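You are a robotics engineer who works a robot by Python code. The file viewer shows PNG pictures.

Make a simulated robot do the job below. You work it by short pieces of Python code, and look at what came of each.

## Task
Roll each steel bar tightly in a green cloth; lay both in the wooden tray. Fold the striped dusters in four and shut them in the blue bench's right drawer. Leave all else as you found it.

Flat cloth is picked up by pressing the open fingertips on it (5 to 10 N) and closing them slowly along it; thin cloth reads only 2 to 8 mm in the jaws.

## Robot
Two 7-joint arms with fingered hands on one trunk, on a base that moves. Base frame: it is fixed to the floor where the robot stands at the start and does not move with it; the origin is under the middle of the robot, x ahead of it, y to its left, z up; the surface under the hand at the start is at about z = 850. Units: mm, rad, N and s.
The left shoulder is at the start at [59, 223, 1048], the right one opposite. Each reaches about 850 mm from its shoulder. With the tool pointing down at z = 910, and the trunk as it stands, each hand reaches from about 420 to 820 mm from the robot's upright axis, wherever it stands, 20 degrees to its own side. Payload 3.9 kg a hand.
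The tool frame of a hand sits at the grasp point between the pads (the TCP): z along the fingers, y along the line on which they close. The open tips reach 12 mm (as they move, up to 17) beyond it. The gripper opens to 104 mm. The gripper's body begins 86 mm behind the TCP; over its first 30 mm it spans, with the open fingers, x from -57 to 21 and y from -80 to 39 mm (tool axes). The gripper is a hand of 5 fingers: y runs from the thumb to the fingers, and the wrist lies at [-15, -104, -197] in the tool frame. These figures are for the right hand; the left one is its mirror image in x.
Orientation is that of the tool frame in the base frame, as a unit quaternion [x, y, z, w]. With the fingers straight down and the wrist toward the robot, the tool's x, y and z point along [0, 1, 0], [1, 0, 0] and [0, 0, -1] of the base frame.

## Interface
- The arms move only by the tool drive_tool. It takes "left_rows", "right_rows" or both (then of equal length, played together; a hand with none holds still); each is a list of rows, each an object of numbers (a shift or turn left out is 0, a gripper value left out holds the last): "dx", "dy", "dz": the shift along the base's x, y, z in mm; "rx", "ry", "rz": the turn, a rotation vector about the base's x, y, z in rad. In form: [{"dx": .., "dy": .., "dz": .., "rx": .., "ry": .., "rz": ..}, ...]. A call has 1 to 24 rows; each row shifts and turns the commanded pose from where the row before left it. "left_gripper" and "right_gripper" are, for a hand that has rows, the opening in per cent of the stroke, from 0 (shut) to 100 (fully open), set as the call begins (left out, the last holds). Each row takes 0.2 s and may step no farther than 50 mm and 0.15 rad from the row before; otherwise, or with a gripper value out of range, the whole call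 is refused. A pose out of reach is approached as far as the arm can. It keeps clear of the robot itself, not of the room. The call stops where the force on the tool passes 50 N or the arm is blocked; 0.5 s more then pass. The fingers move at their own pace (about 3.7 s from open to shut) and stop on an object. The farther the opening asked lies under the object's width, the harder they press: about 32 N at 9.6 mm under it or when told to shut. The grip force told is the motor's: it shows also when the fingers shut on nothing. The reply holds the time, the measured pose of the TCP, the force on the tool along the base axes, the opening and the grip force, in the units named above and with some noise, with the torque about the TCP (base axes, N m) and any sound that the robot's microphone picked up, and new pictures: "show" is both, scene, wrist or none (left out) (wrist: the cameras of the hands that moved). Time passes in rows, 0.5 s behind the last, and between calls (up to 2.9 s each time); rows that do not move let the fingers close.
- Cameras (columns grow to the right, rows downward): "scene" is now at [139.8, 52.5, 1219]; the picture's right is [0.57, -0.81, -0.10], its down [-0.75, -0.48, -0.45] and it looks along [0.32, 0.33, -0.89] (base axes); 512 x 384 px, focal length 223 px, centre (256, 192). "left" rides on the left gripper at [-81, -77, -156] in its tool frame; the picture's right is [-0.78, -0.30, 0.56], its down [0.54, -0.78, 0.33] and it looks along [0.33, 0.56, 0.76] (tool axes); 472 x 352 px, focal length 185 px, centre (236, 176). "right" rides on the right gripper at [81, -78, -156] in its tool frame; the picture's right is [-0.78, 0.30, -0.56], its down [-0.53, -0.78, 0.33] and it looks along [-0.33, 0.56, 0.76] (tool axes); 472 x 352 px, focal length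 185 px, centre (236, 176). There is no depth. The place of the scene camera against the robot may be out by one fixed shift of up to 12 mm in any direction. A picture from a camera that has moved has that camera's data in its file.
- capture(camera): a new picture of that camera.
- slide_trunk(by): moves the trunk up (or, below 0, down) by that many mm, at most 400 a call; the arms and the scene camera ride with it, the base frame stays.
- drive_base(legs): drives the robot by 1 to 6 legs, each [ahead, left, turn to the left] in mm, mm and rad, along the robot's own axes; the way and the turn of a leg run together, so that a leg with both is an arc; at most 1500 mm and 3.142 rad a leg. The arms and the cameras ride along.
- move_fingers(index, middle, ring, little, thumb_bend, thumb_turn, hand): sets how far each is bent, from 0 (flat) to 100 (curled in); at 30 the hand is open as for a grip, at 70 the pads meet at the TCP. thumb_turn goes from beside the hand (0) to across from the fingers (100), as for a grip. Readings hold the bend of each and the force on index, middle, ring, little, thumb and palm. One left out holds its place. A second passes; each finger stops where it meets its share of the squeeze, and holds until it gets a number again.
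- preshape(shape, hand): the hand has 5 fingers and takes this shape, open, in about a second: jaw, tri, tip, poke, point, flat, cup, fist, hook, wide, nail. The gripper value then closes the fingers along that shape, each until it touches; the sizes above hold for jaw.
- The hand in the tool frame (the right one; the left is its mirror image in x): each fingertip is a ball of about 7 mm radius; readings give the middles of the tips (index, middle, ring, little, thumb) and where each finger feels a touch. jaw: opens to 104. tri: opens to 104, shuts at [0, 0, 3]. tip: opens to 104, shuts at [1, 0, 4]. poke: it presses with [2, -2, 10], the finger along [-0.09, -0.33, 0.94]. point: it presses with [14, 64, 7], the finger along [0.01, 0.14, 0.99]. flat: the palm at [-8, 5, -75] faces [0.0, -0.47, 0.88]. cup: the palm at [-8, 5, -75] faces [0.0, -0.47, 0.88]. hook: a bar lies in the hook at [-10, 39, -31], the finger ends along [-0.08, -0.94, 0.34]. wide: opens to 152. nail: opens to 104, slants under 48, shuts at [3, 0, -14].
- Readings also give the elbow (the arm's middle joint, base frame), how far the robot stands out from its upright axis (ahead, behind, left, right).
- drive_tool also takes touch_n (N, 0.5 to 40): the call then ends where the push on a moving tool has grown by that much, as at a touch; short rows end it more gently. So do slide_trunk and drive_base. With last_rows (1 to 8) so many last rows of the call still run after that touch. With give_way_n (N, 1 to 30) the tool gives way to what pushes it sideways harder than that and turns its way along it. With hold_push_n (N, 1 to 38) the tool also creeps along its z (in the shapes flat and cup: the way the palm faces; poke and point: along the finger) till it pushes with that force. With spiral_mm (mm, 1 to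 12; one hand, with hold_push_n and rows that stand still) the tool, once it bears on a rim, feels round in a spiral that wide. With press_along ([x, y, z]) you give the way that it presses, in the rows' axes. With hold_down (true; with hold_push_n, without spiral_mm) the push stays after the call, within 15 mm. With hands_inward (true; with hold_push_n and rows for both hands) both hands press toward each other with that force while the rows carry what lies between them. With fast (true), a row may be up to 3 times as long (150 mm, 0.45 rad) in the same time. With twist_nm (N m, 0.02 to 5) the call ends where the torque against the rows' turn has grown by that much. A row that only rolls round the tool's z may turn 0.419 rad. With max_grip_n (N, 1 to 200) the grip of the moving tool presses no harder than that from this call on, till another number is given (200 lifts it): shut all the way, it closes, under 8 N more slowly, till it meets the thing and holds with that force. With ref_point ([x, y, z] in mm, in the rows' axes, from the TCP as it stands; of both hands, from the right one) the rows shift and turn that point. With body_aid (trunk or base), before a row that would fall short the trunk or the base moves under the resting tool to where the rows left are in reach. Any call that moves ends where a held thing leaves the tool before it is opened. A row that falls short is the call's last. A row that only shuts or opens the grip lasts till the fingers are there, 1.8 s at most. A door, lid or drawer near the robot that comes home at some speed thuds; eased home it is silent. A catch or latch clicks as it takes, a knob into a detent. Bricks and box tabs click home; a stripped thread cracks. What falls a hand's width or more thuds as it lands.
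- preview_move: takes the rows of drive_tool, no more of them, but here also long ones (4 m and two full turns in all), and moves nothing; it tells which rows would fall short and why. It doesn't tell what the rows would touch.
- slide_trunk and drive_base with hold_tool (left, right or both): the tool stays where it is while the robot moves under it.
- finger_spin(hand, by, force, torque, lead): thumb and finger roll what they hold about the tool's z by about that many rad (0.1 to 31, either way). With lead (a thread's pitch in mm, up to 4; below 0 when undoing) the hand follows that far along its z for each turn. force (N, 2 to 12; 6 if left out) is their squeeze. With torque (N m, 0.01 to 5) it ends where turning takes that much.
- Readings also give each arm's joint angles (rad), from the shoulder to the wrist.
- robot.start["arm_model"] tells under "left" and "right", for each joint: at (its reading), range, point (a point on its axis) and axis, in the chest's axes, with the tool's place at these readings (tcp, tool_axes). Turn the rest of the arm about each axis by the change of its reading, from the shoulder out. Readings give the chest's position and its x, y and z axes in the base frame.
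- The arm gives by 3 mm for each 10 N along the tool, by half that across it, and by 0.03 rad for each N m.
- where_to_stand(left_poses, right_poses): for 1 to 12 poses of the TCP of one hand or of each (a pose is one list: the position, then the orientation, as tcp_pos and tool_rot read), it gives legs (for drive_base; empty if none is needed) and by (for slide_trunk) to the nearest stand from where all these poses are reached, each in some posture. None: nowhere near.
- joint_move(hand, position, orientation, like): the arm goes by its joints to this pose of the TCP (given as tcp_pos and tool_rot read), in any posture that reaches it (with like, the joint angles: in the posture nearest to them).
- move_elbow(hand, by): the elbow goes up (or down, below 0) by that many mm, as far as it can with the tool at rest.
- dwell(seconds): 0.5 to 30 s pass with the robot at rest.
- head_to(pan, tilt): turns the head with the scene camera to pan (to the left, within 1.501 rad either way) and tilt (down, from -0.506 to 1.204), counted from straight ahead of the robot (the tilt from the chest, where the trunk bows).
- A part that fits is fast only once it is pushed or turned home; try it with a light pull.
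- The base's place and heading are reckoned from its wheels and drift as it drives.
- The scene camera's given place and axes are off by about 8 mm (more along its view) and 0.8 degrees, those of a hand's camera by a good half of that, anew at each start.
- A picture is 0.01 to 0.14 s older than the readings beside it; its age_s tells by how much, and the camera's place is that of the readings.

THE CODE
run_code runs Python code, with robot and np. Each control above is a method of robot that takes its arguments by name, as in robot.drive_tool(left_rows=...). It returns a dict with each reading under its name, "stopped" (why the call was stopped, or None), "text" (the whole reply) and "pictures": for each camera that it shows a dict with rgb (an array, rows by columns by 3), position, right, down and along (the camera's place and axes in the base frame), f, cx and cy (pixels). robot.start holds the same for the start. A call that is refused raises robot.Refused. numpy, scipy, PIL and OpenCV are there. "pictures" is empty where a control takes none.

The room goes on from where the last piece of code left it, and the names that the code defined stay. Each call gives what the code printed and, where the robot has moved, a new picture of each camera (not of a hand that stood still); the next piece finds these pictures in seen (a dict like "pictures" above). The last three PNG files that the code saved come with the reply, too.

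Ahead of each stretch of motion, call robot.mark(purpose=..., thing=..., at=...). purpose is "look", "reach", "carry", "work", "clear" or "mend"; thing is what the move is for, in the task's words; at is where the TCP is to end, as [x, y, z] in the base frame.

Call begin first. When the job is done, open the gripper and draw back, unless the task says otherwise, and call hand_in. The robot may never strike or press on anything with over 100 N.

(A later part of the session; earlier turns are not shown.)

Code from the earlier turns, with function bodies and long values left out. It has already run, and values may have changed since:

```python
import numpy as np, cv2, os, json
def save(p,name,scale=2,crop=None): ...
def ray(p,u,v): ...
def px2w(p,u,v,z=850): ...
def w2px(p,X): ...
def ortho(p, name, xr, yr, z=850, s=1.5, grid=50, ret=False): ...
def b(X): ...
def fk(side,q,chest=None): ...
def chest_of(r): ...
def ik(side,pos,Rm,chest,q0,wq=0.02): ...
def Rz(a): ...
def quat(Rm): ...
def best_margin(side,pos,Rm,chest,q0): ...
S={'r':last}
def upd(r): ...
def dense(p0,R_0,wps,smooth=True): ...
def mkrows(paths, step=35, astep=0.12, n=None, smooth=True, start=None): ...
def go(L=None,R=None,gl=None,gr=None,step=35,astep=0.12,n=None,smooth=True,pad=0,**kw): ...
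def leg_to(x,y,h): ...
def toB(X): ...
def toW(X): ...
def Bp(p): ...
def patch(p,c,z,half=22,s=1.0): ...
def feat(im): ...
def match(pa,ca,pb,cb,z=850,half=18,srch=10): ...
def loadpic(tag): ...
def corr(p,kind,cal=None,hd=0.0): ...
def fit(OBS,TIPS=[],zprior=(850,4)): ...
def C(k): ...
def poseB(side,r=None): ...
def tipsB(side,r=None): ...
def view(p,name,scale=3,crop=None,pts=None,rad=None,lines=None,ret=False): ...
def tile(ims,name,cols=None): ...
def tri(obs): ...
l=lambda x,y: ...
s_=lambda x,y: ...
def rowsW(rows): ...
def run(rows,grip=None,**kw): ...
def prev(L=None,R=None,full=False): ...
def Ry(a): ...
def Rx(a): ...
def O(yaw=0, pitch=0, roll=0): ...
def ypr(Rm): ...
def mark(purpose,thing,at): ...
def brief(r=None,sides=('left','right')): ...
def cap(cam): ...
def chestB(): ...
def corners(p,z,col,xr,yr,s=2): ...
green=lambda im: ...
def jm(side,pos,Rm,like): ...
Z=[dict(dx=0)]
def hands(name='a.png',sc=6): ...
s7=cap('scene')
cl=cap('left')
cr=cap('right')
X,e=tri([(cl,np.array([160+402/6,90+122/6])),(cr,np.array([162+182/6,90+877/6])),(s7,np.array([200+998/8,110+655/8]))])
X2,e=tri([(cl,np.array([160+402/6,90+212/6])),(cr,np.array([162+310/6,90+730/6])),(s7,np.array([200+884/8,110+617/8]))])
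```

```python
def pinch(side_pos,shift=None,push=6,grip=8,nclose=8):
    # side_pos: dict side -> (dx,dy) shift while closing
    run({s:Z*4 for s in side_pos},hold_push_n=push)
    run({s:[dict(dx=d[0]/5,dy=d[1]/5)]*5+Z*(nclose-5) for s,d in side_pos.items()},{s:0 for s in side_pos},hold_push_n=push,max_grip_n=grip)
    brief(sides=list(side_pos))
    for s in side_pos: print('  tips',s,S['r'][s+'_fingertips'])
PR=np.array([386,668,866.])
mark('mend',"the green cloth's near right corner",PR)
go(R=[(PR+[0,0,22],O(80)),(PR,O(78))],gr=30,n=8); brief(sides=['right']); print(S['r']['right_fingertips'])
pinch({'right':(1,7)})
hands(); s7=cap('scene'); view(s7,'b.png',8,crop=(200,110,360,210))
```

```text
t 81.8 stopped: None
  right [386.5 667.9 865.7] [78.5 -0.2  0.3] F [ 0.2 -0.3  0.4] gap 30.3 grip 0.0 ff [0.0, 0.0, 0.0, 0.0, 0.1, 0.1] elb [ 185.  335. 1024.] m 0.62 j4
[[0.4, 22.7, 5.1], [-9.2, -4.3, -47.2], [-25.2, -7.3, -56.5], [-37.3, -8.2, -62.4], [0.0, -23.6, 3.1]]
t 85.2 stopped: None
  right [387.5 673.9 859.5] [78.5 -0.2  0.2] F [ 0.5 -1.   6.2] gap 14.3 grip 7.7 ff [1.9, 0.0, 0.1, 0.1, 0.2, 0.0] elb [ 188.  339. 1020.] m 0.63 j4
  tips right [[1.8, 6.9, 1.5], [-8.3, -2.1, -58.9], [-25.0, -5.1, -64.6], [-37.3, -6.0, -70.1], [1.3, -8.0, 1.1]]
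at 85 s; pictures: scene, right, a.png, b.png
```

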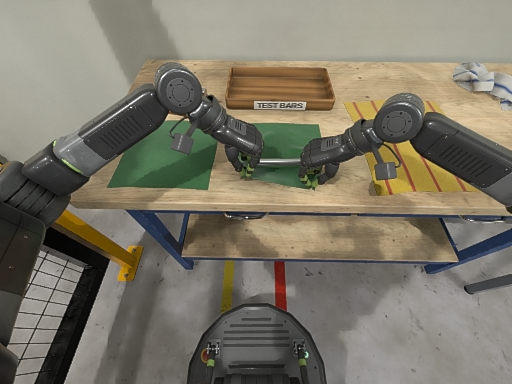

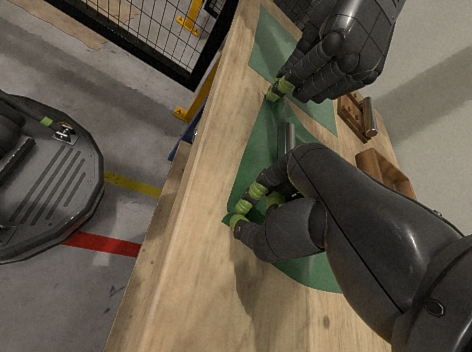

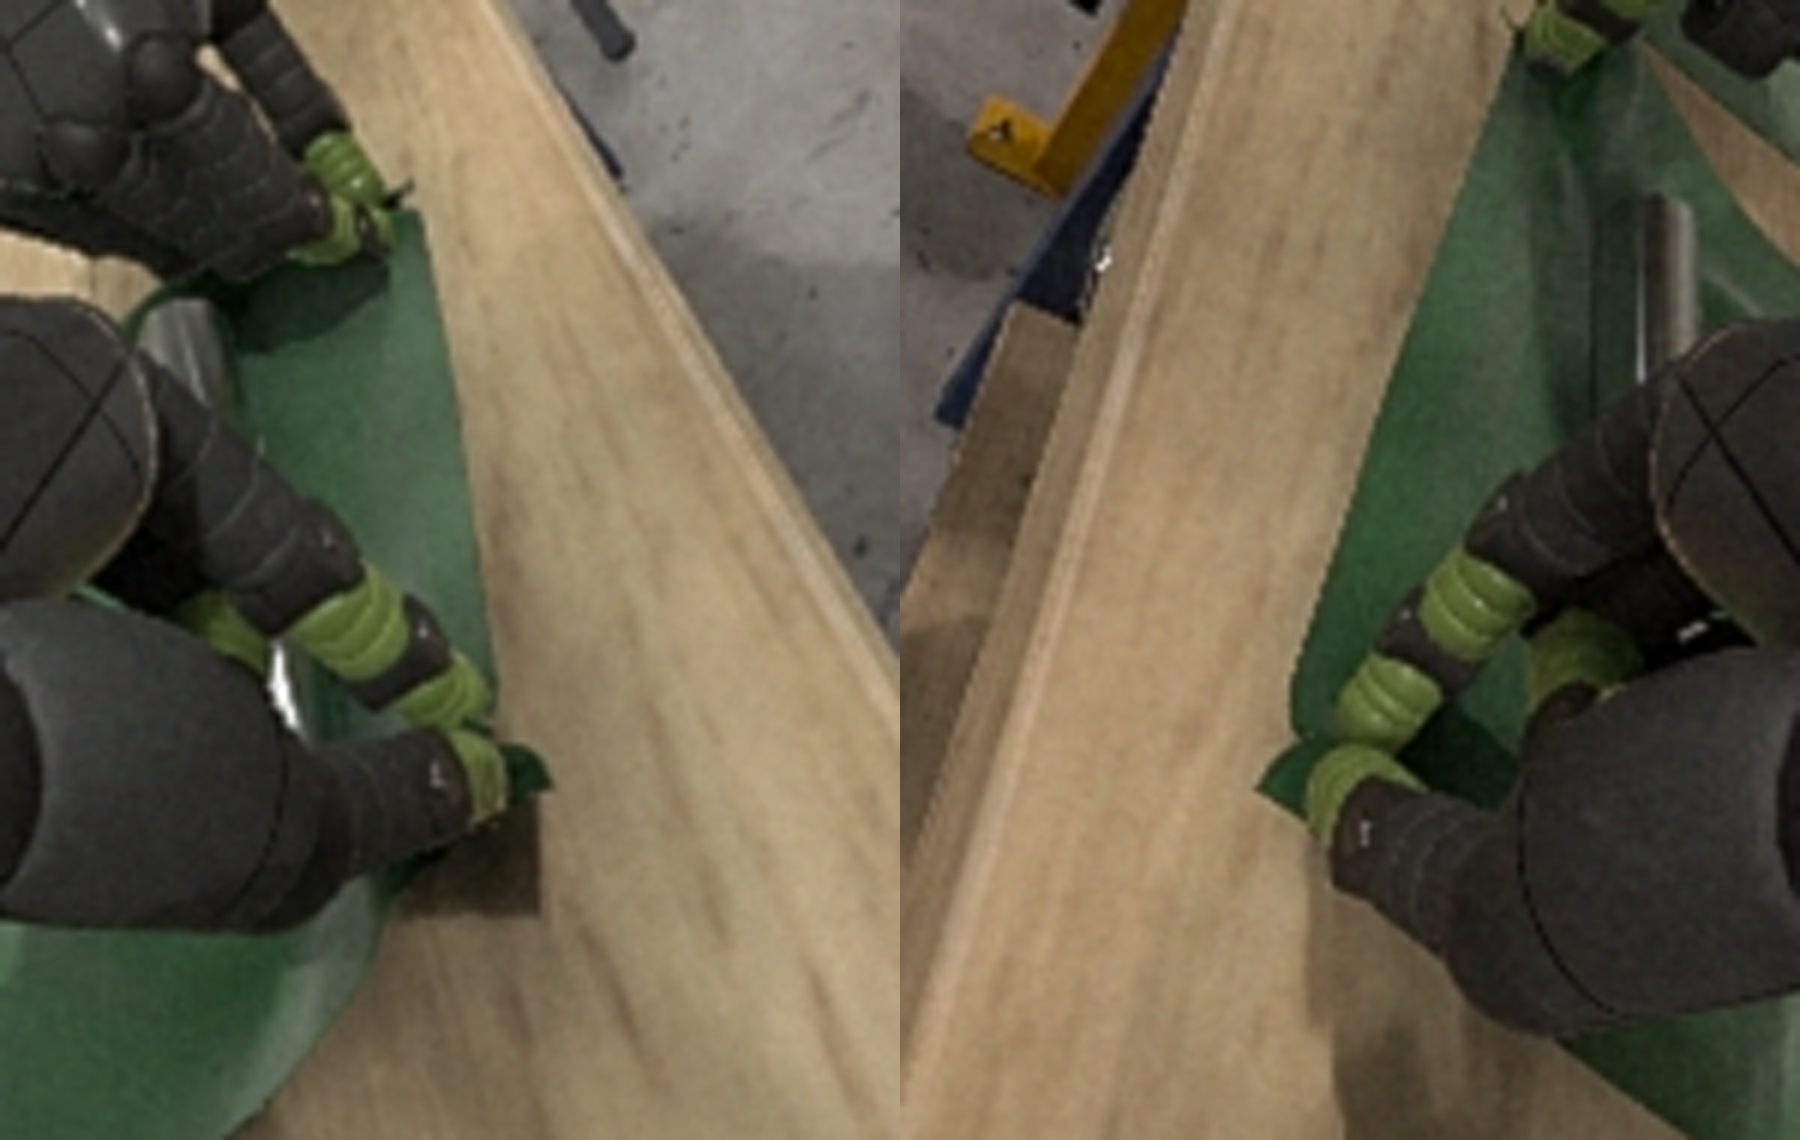

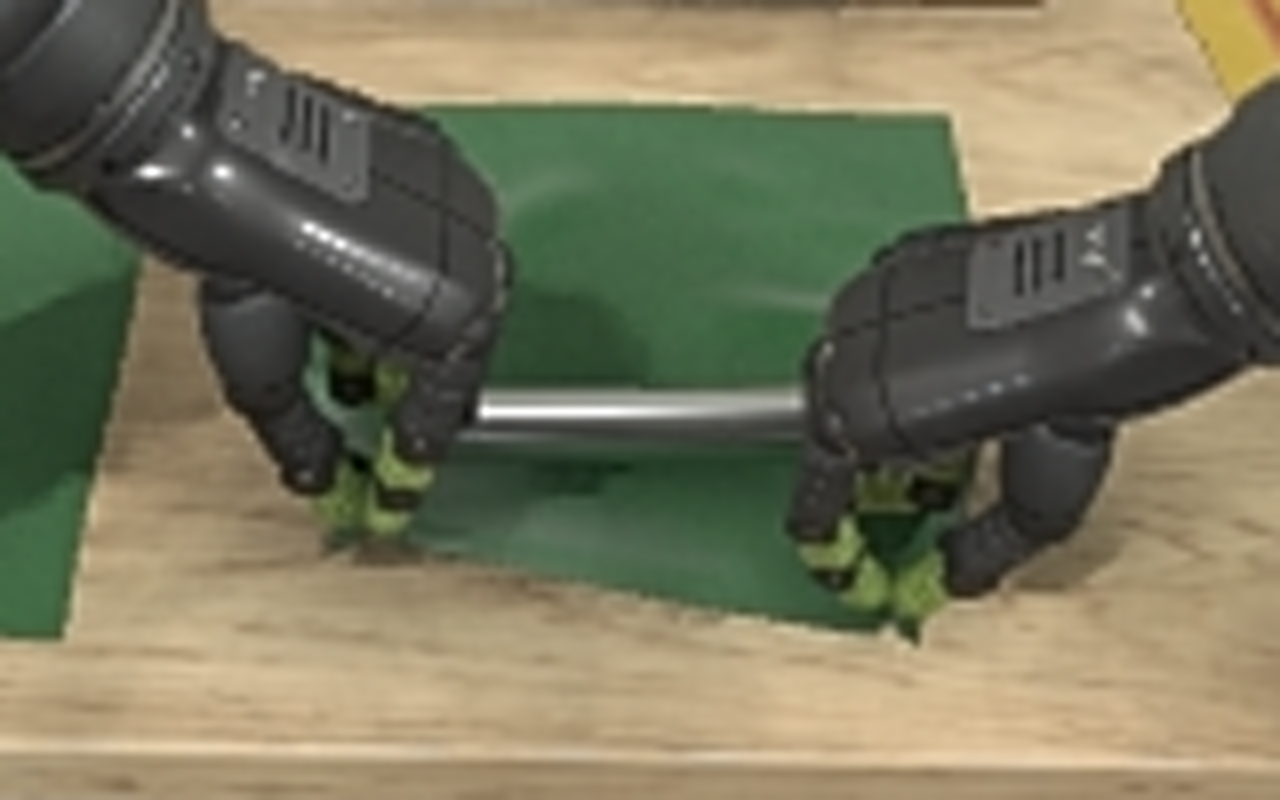

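```python
mark('work',"the green cloth's near edge over the bar",[472,830,885])
go(L=[([400,831,896],None),([420,830,905],None),([448,830,906],None),([472,830,890],None)],R=[([396,671,890],O(84)),([419,670,903],O(88)),([447,670,904],O(88)),([471,670,888],O(88))],step=11); brief()
hands(); s7=cap('scene'); view(s7,'b.png',8,crop=(200,100,360,200))
```

```text
t 87.4 stopped: stopped in row 10 (right hand): the held thing left the tool; the commanded pose is now the measured one
  left [458.4 829.9 902.2] [-90.    0.1  -0.1] F [ 0.2 -0.4 -0.7] gap 0.0 grip 8.7 ff [0.0, 0.1, 0.0, 0.1, 0.0, 0.0] elb [ 266. 1142. 1018.] m 0.63 j6
  right [456.5 670.8 898.2] [87.8  0.2 -0.1] F [-0.2  0.2  0.5] gap 0.0 grip 4.1 ff [0.0, 0.0, 0.0, 0.0, 0.0, 0.0] elb [ 232.  381. 1032.] m 0.67 j6
  >> stopped in row 10 (right hand): the held thing left the tool; the commanded pose is now the measured one
at 88 s; pictures: scene, right, left, a.png, b.png
```

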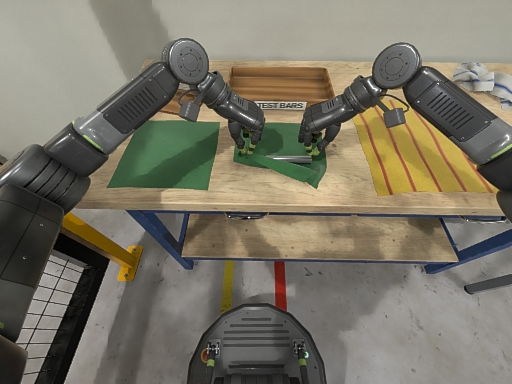

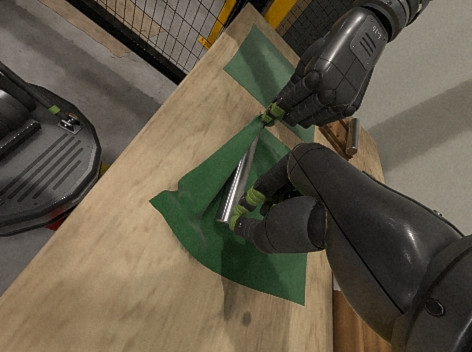

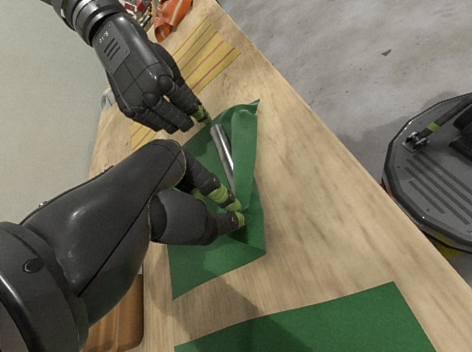

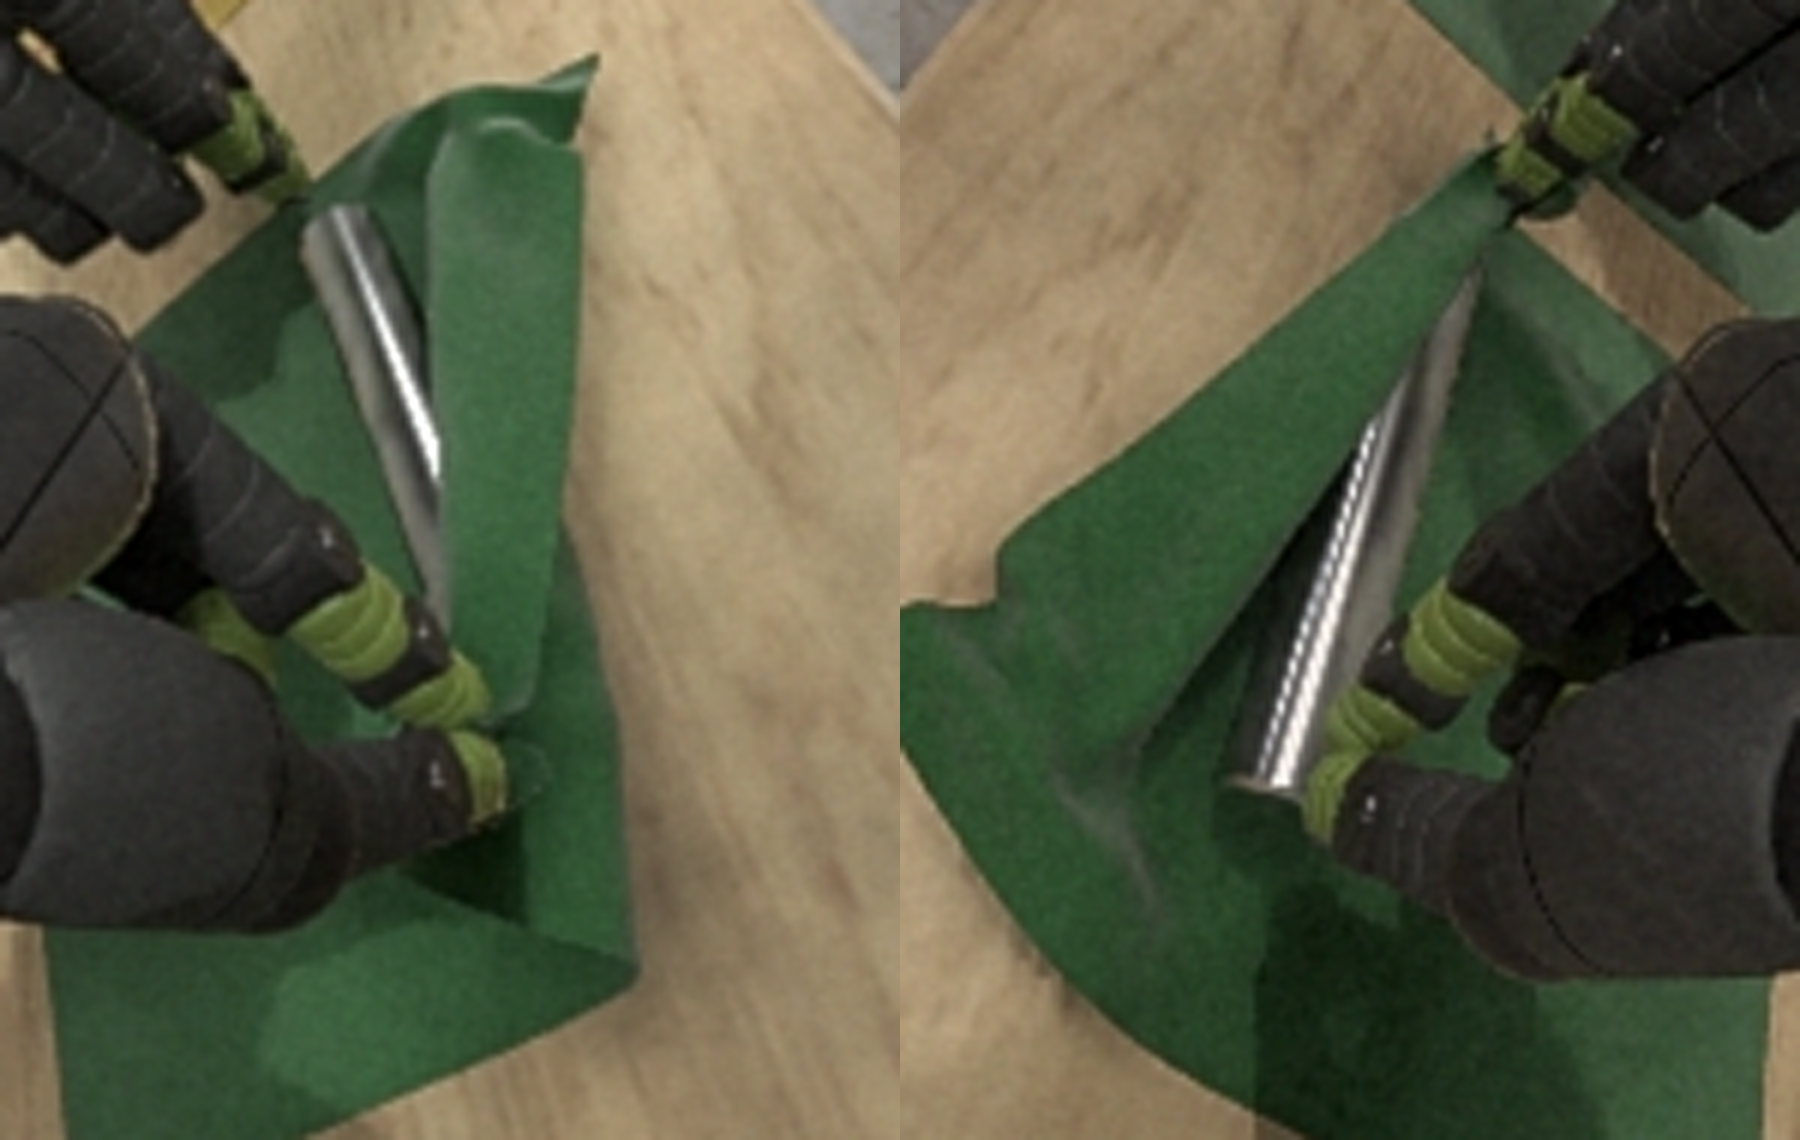

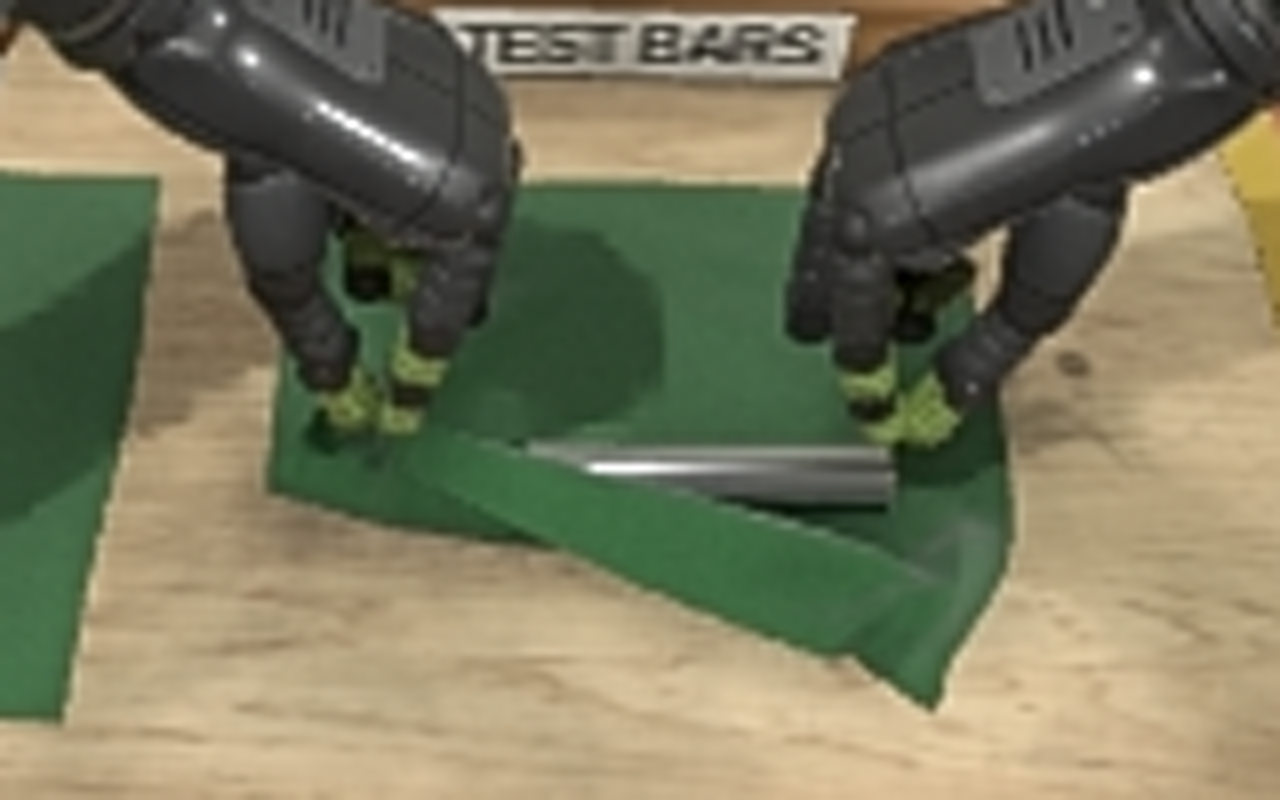

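```python
cl=cap('left');cr=cap('right')
print(S['r']['left_fingertips'][0::4],S['r']['right_fingertips'][0::4])
X,e=tri([(cl,np.array([160+598/6,90+55/6])),(cr,np.array([149.5,201.5])),(s7,np.array([200+933/8,100+712/8]))]);print(X,e)
X2,e=tri([(cl,np.array([160+580/6,90+150/6])),(cr,np.array([162+98/6,90+600/6])),(s7,np.array([200+848/8,100+657/8]))]);print(X2,e)
print(tri([(cr,np.array([162+(1265-900)/6,90+790/6])),(s7,np.array([200+890/8,100+477/8]))]))
ortho(cr,'a.png',(330,520),(590,800),z=853,s=4,grid=25); view(cr,'b.png',7,crop=(135,100,325,290))
```

```text
[[-2.7, 4.9, 4.5], [-1.0, -7.9, 3.6]] [[2.3, 5.8, 4.3], [0.5, -7.2, 3.0]]
[376.72867263 659.07338694 851.30659911] [array([-0.2,  0.2]), array([-0.7, -0.2]), array([-0. , -0.1])]
[395.28011376 683.91218812 852.71225865] [array([-1.6,  0.5]), array([-1.8, -0.7]), array([-0.3,  0.2])]
(array([452.31231687, 667.32385616, 873.19668789]), [array([ 0.1, -0. ]), array([0., 0.])])
at 88 s; pictures: a.png, b.png
```

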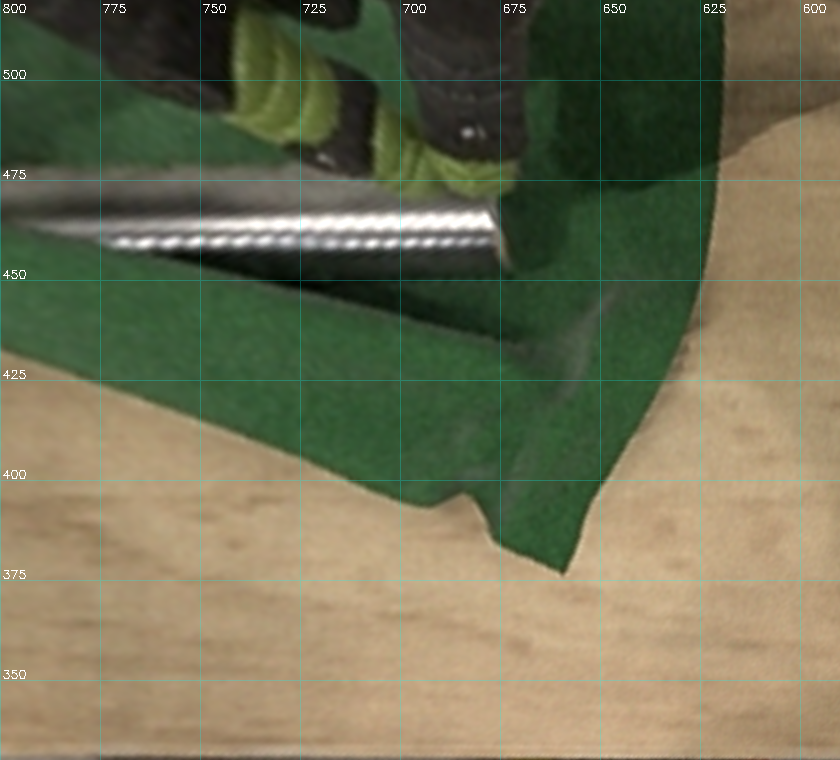

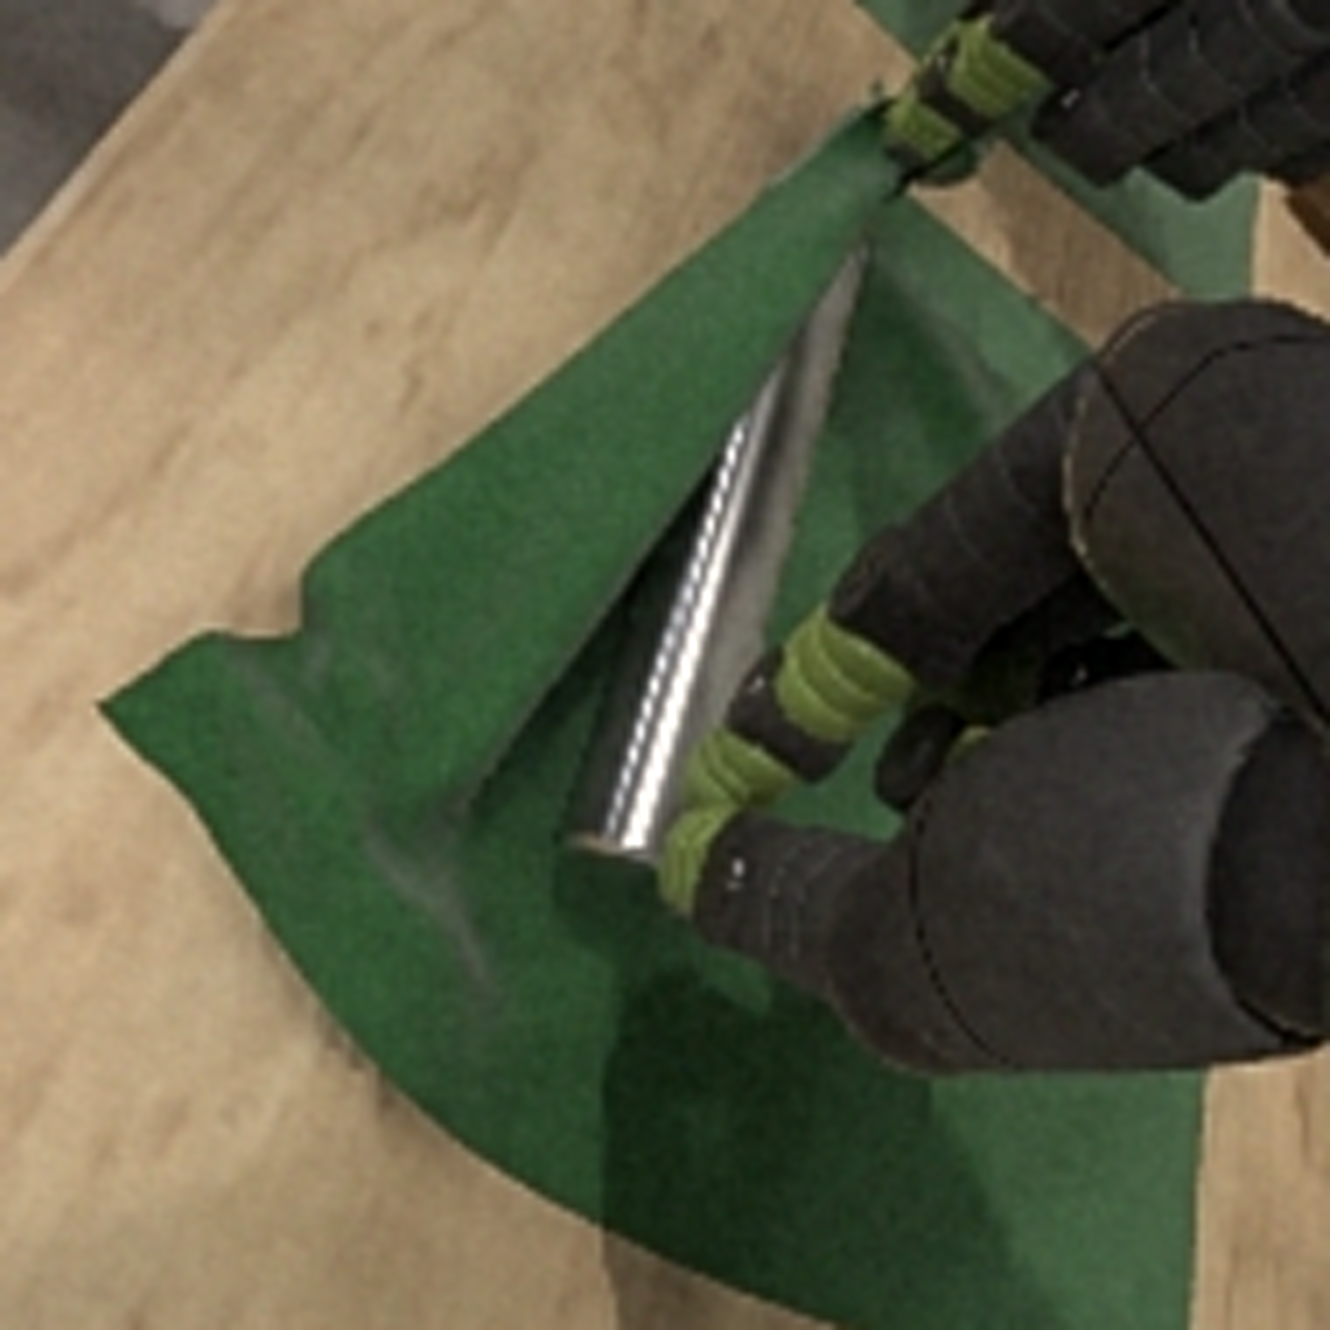

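```python
PR=np.array([396,685,866.])
mark('mend',"the green cloth's near right corner",PR)
go(L=[([448,827,899],None)],R=[(PR+[0,-3,42],O(72))],n=4,gr=40)
upd(robot.preshape(shape='tri',hand='right')); print(S['r']['right_fingertips'])
go(R=[(PR+[0,0,26],O(70))],gr=34,n=9); brief(sides=['right']); print(S['r']['right_fingertips'])
cr=cap('right'); ortho(cr,'a.png',(330,520),(590,800),z=853,s=4,grid=25)
```

```text
[[8.3, 57.7, 3.0], [-9.5, 55.0, 4.6], [-24.9, -8.1, -56.2], [-36.1, -8.2, -62.4], [0.0, -59.7, 2.2]]
t 92.3 stopped: None
  right [396.1 684.9 891.9] [70.1 -0.2 -0. ] F [0.  0.  0.4] gap 35.4 grip 0.1 ff [0.0, 0.0, 0.0, 0.0, 0.1, 0.0] elb [ 197.  344. 1029.] m 0.58 j4
[[8.7, 24.7, 3.6], [-9.0, 25.4, 4.1], [-25.5, -6.4, -54.4], [-36.4, -7.2, -61.6], [-0.3, -26.2, 3.1]]
at 92 s; pictures: scene, right, left, a.png
```

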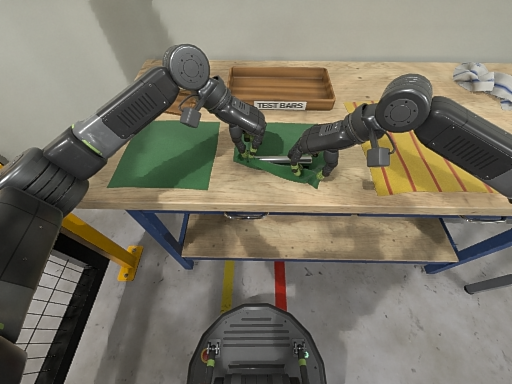

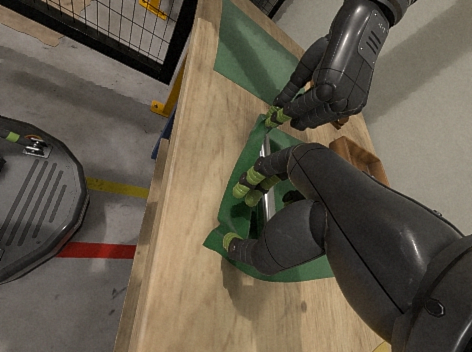

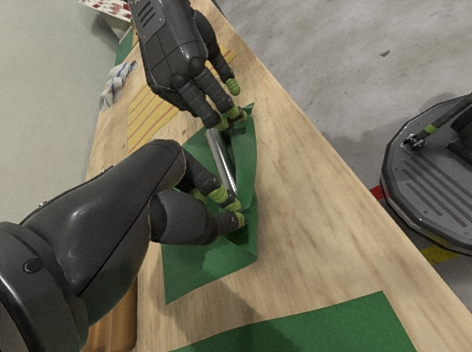

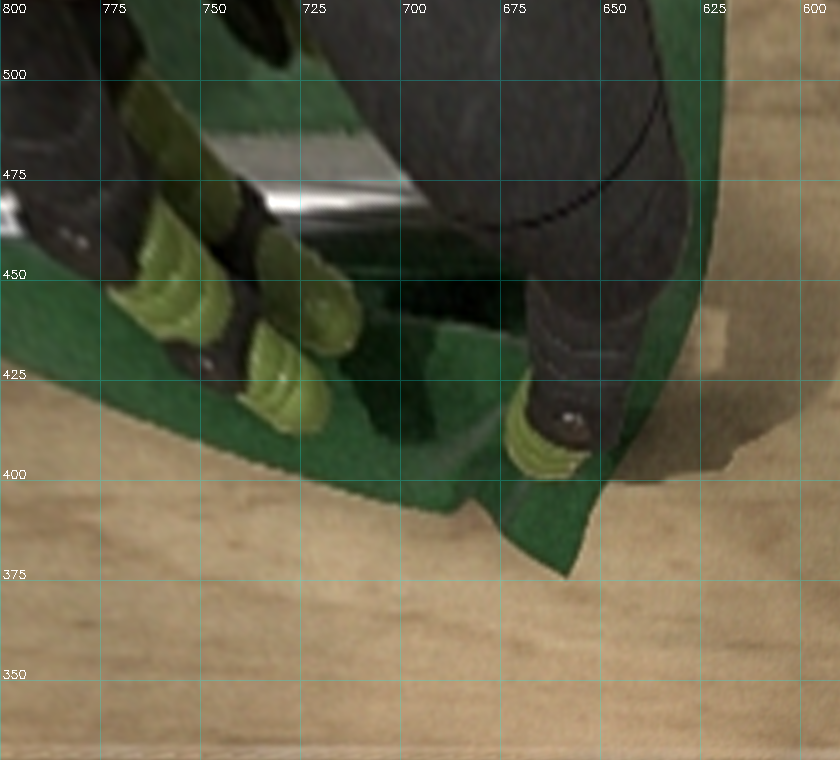

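```python
go(R=[([401,684.5,865],O(70))],step=12)
pinch({'right':(2,6)},grip=25,push=7)
hands(); s7=cap('scene'); view(s7,'b.png',8,crop=(200,100,360,200))
```

```text
t 96.6 stopped: None
  right [404.2 691.3 862.7] [70.   0.1 -0.3] F [1.8 1.1 7.6] gap 0.0 grip 25.1 ff [0.0, 1.1, 0.0, 0.0, 0.0, 0.0] elb [ 198.  351. 1014.] m 0.62 j4
  tips right [[10.2, 3.6, 5.3], [-6.9, 4.3, 5.5], [-24.6, -7.1, -57.7], [-35.7, -8.1, -64.1], [0.8, -7.8, 4.5]]
at 97 s; pictures: scene, right, a.png, b.png
```

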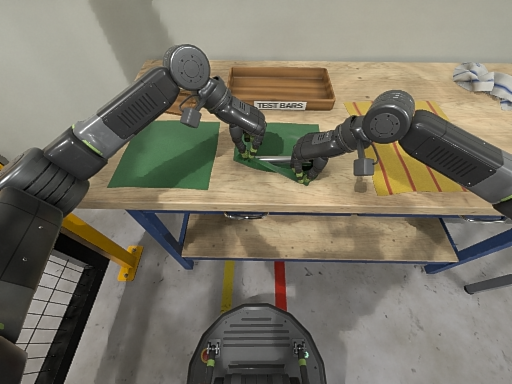

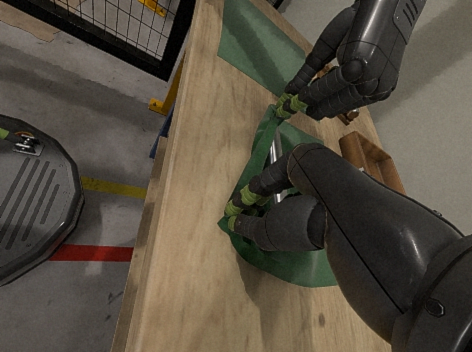

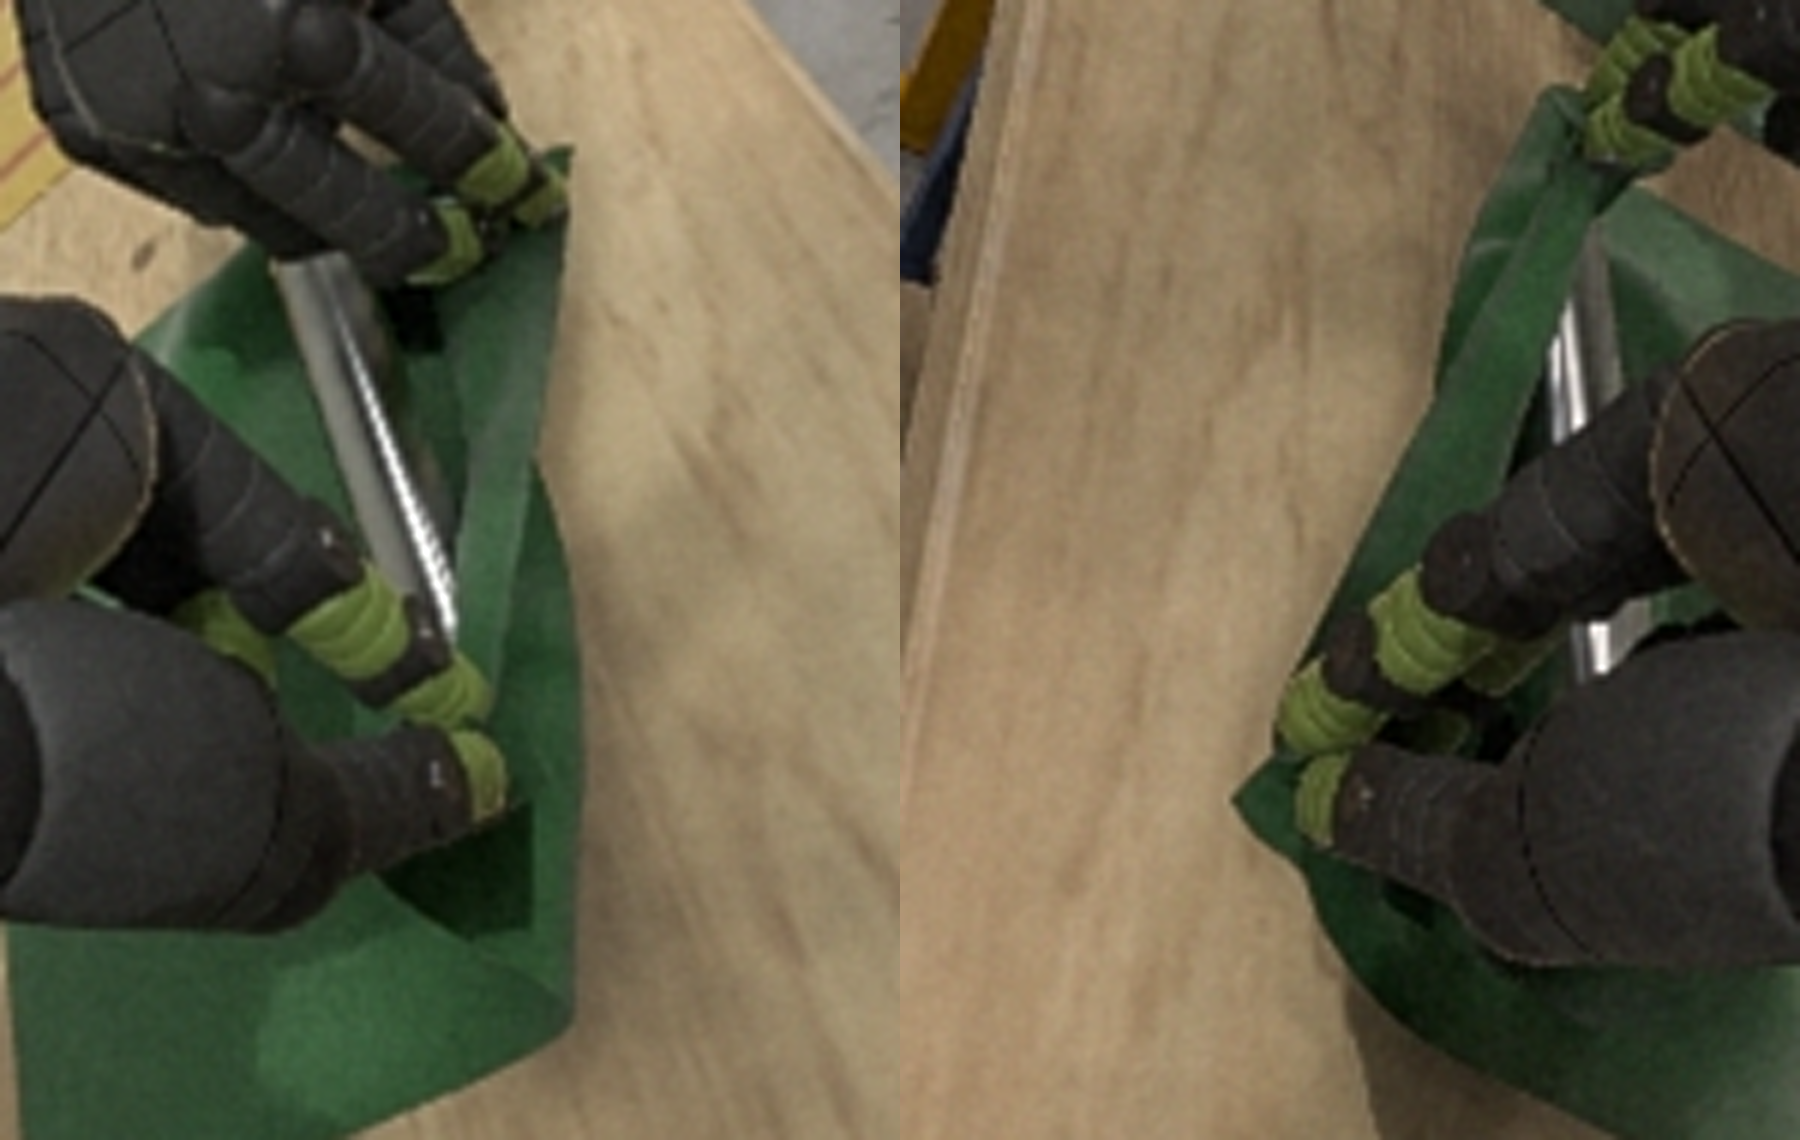

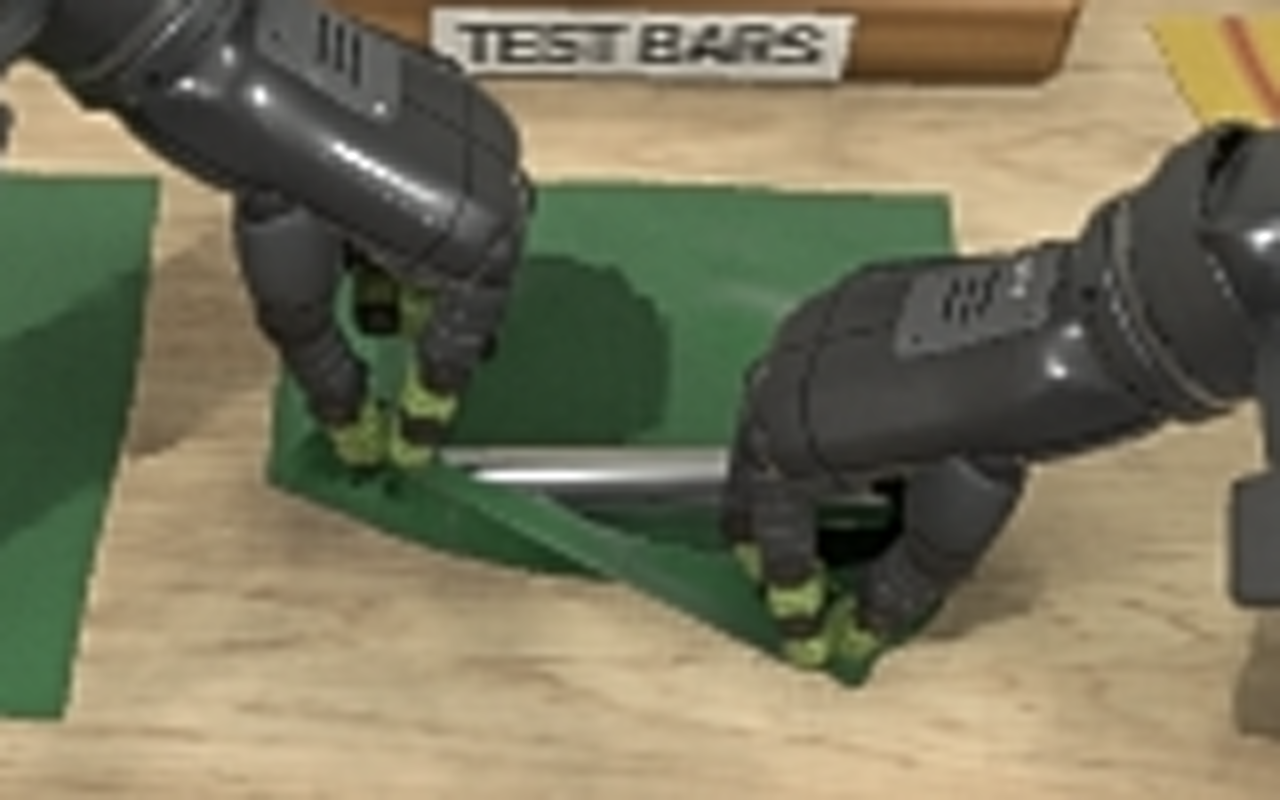

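```python
def tilt(a,Rm): return Ry(np.radians(a))@Rm
for a in [40,55,70]:
    prev(L=[([450,826,902],tilt(10,O(-90))),([478,826,892],tilt(a*0.7,O(-90))),([485,826,868],tilt(a,O(-90)))],R=[([440,682,902],tilt(10,O(85))),([478,680,892],tilt(a*0.7,O(90))),([485,680,868],tilt(a,O(90)))])
mark('work',"the green cloth's near edge over the bar",[455,680,902])
go(L=[([448,826,900],None),([450,826,902],tilt(8,O(-90))),([458,826,903],tilt(20,O(-90)))],R=[([408,688,885],O(76)),([430,683,901],tilt(8,O(84))),([456,681,903],tilt(20,O(88)))],step=12); brief()
hands(); s7=cap('scene'); view(s7,'b.png',8,crop=(200,100,360,200))
```

```text
PREV: left hand would fall short: row 3 (row 3: the arm is stretched; short by 18.0 mm and 0.14 rad; the last pose is in reach with the trunk moved by -200.0 mm; with body_aid the robot looks for a place from which the rows are in reach) | right hand would fall short: row 3 (row 3: the arm is stretched; short by 10.0 mm and 0.087 rad; the last pose is in reach with the trunk moved by -150.0 mm; with body_aid the robot looks for a place from which the rows are in reach)
PREV: left hand would fall short: row 2, 3 (row 2: the arm is stretched; short by 5.0 mm and 0.087 rad; the last pose is in reach with the trunk moved by -150.0 mm; with body_aid the robot looks for a place from which the rows are in reach) | right hand would fall short: row 3 (row 3: the arm is stretched; short by 25.0 mm and 0.297 rad; the last pose is in reach with the trunk moved by -200.0 mm; with body_aid the robot looks for a place from which the rows are in reach)
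PREV: left hand would fall short: row 2, 3 (row 2: the arm is stretched; short by 11.0 mm and 0.244 rad; the last pose is in reach with the trunk moved by -200.0 mm; with body_aid the robot looks for a place from which the rows are in reach) | right hand would fall short: row 2, 3 (row 2: joint 6 at its end (1 is at the shoulder); short by 8.0 mm and 0.14 rad; no clear posture reaches the last pose from here; it does with the base 100.0 mm ahead and 0.0 to the left and the trunk moved by -150.0; with body_aid the robot looks for a place from which the rows are in reach)
t 99.1 stopped: None
  left [457.9 825.9 903.6] [-89.8   0.4 -19.9] F [ 0.2 -2.  -0.1] gap 0.0 grip 9.1 ff [0.0, 0.1, 0.0, 0.0, 0.0, 0.0] elb [ 285. 1091. 1028.] m 0.41 j6
  right [454.1 680.9 899.3] [88.2 -0.9 20.2] F [0.2 1.4 0.5] gap 0.0 grip 25.1 ff [0.0, 0.1, 0.0, 0.0, 0.0, 0.1] elb [ 267.  435. 1035.] m 0.40 j6
at 100 s; pictures: scene, right, left, a.png, b.png
```

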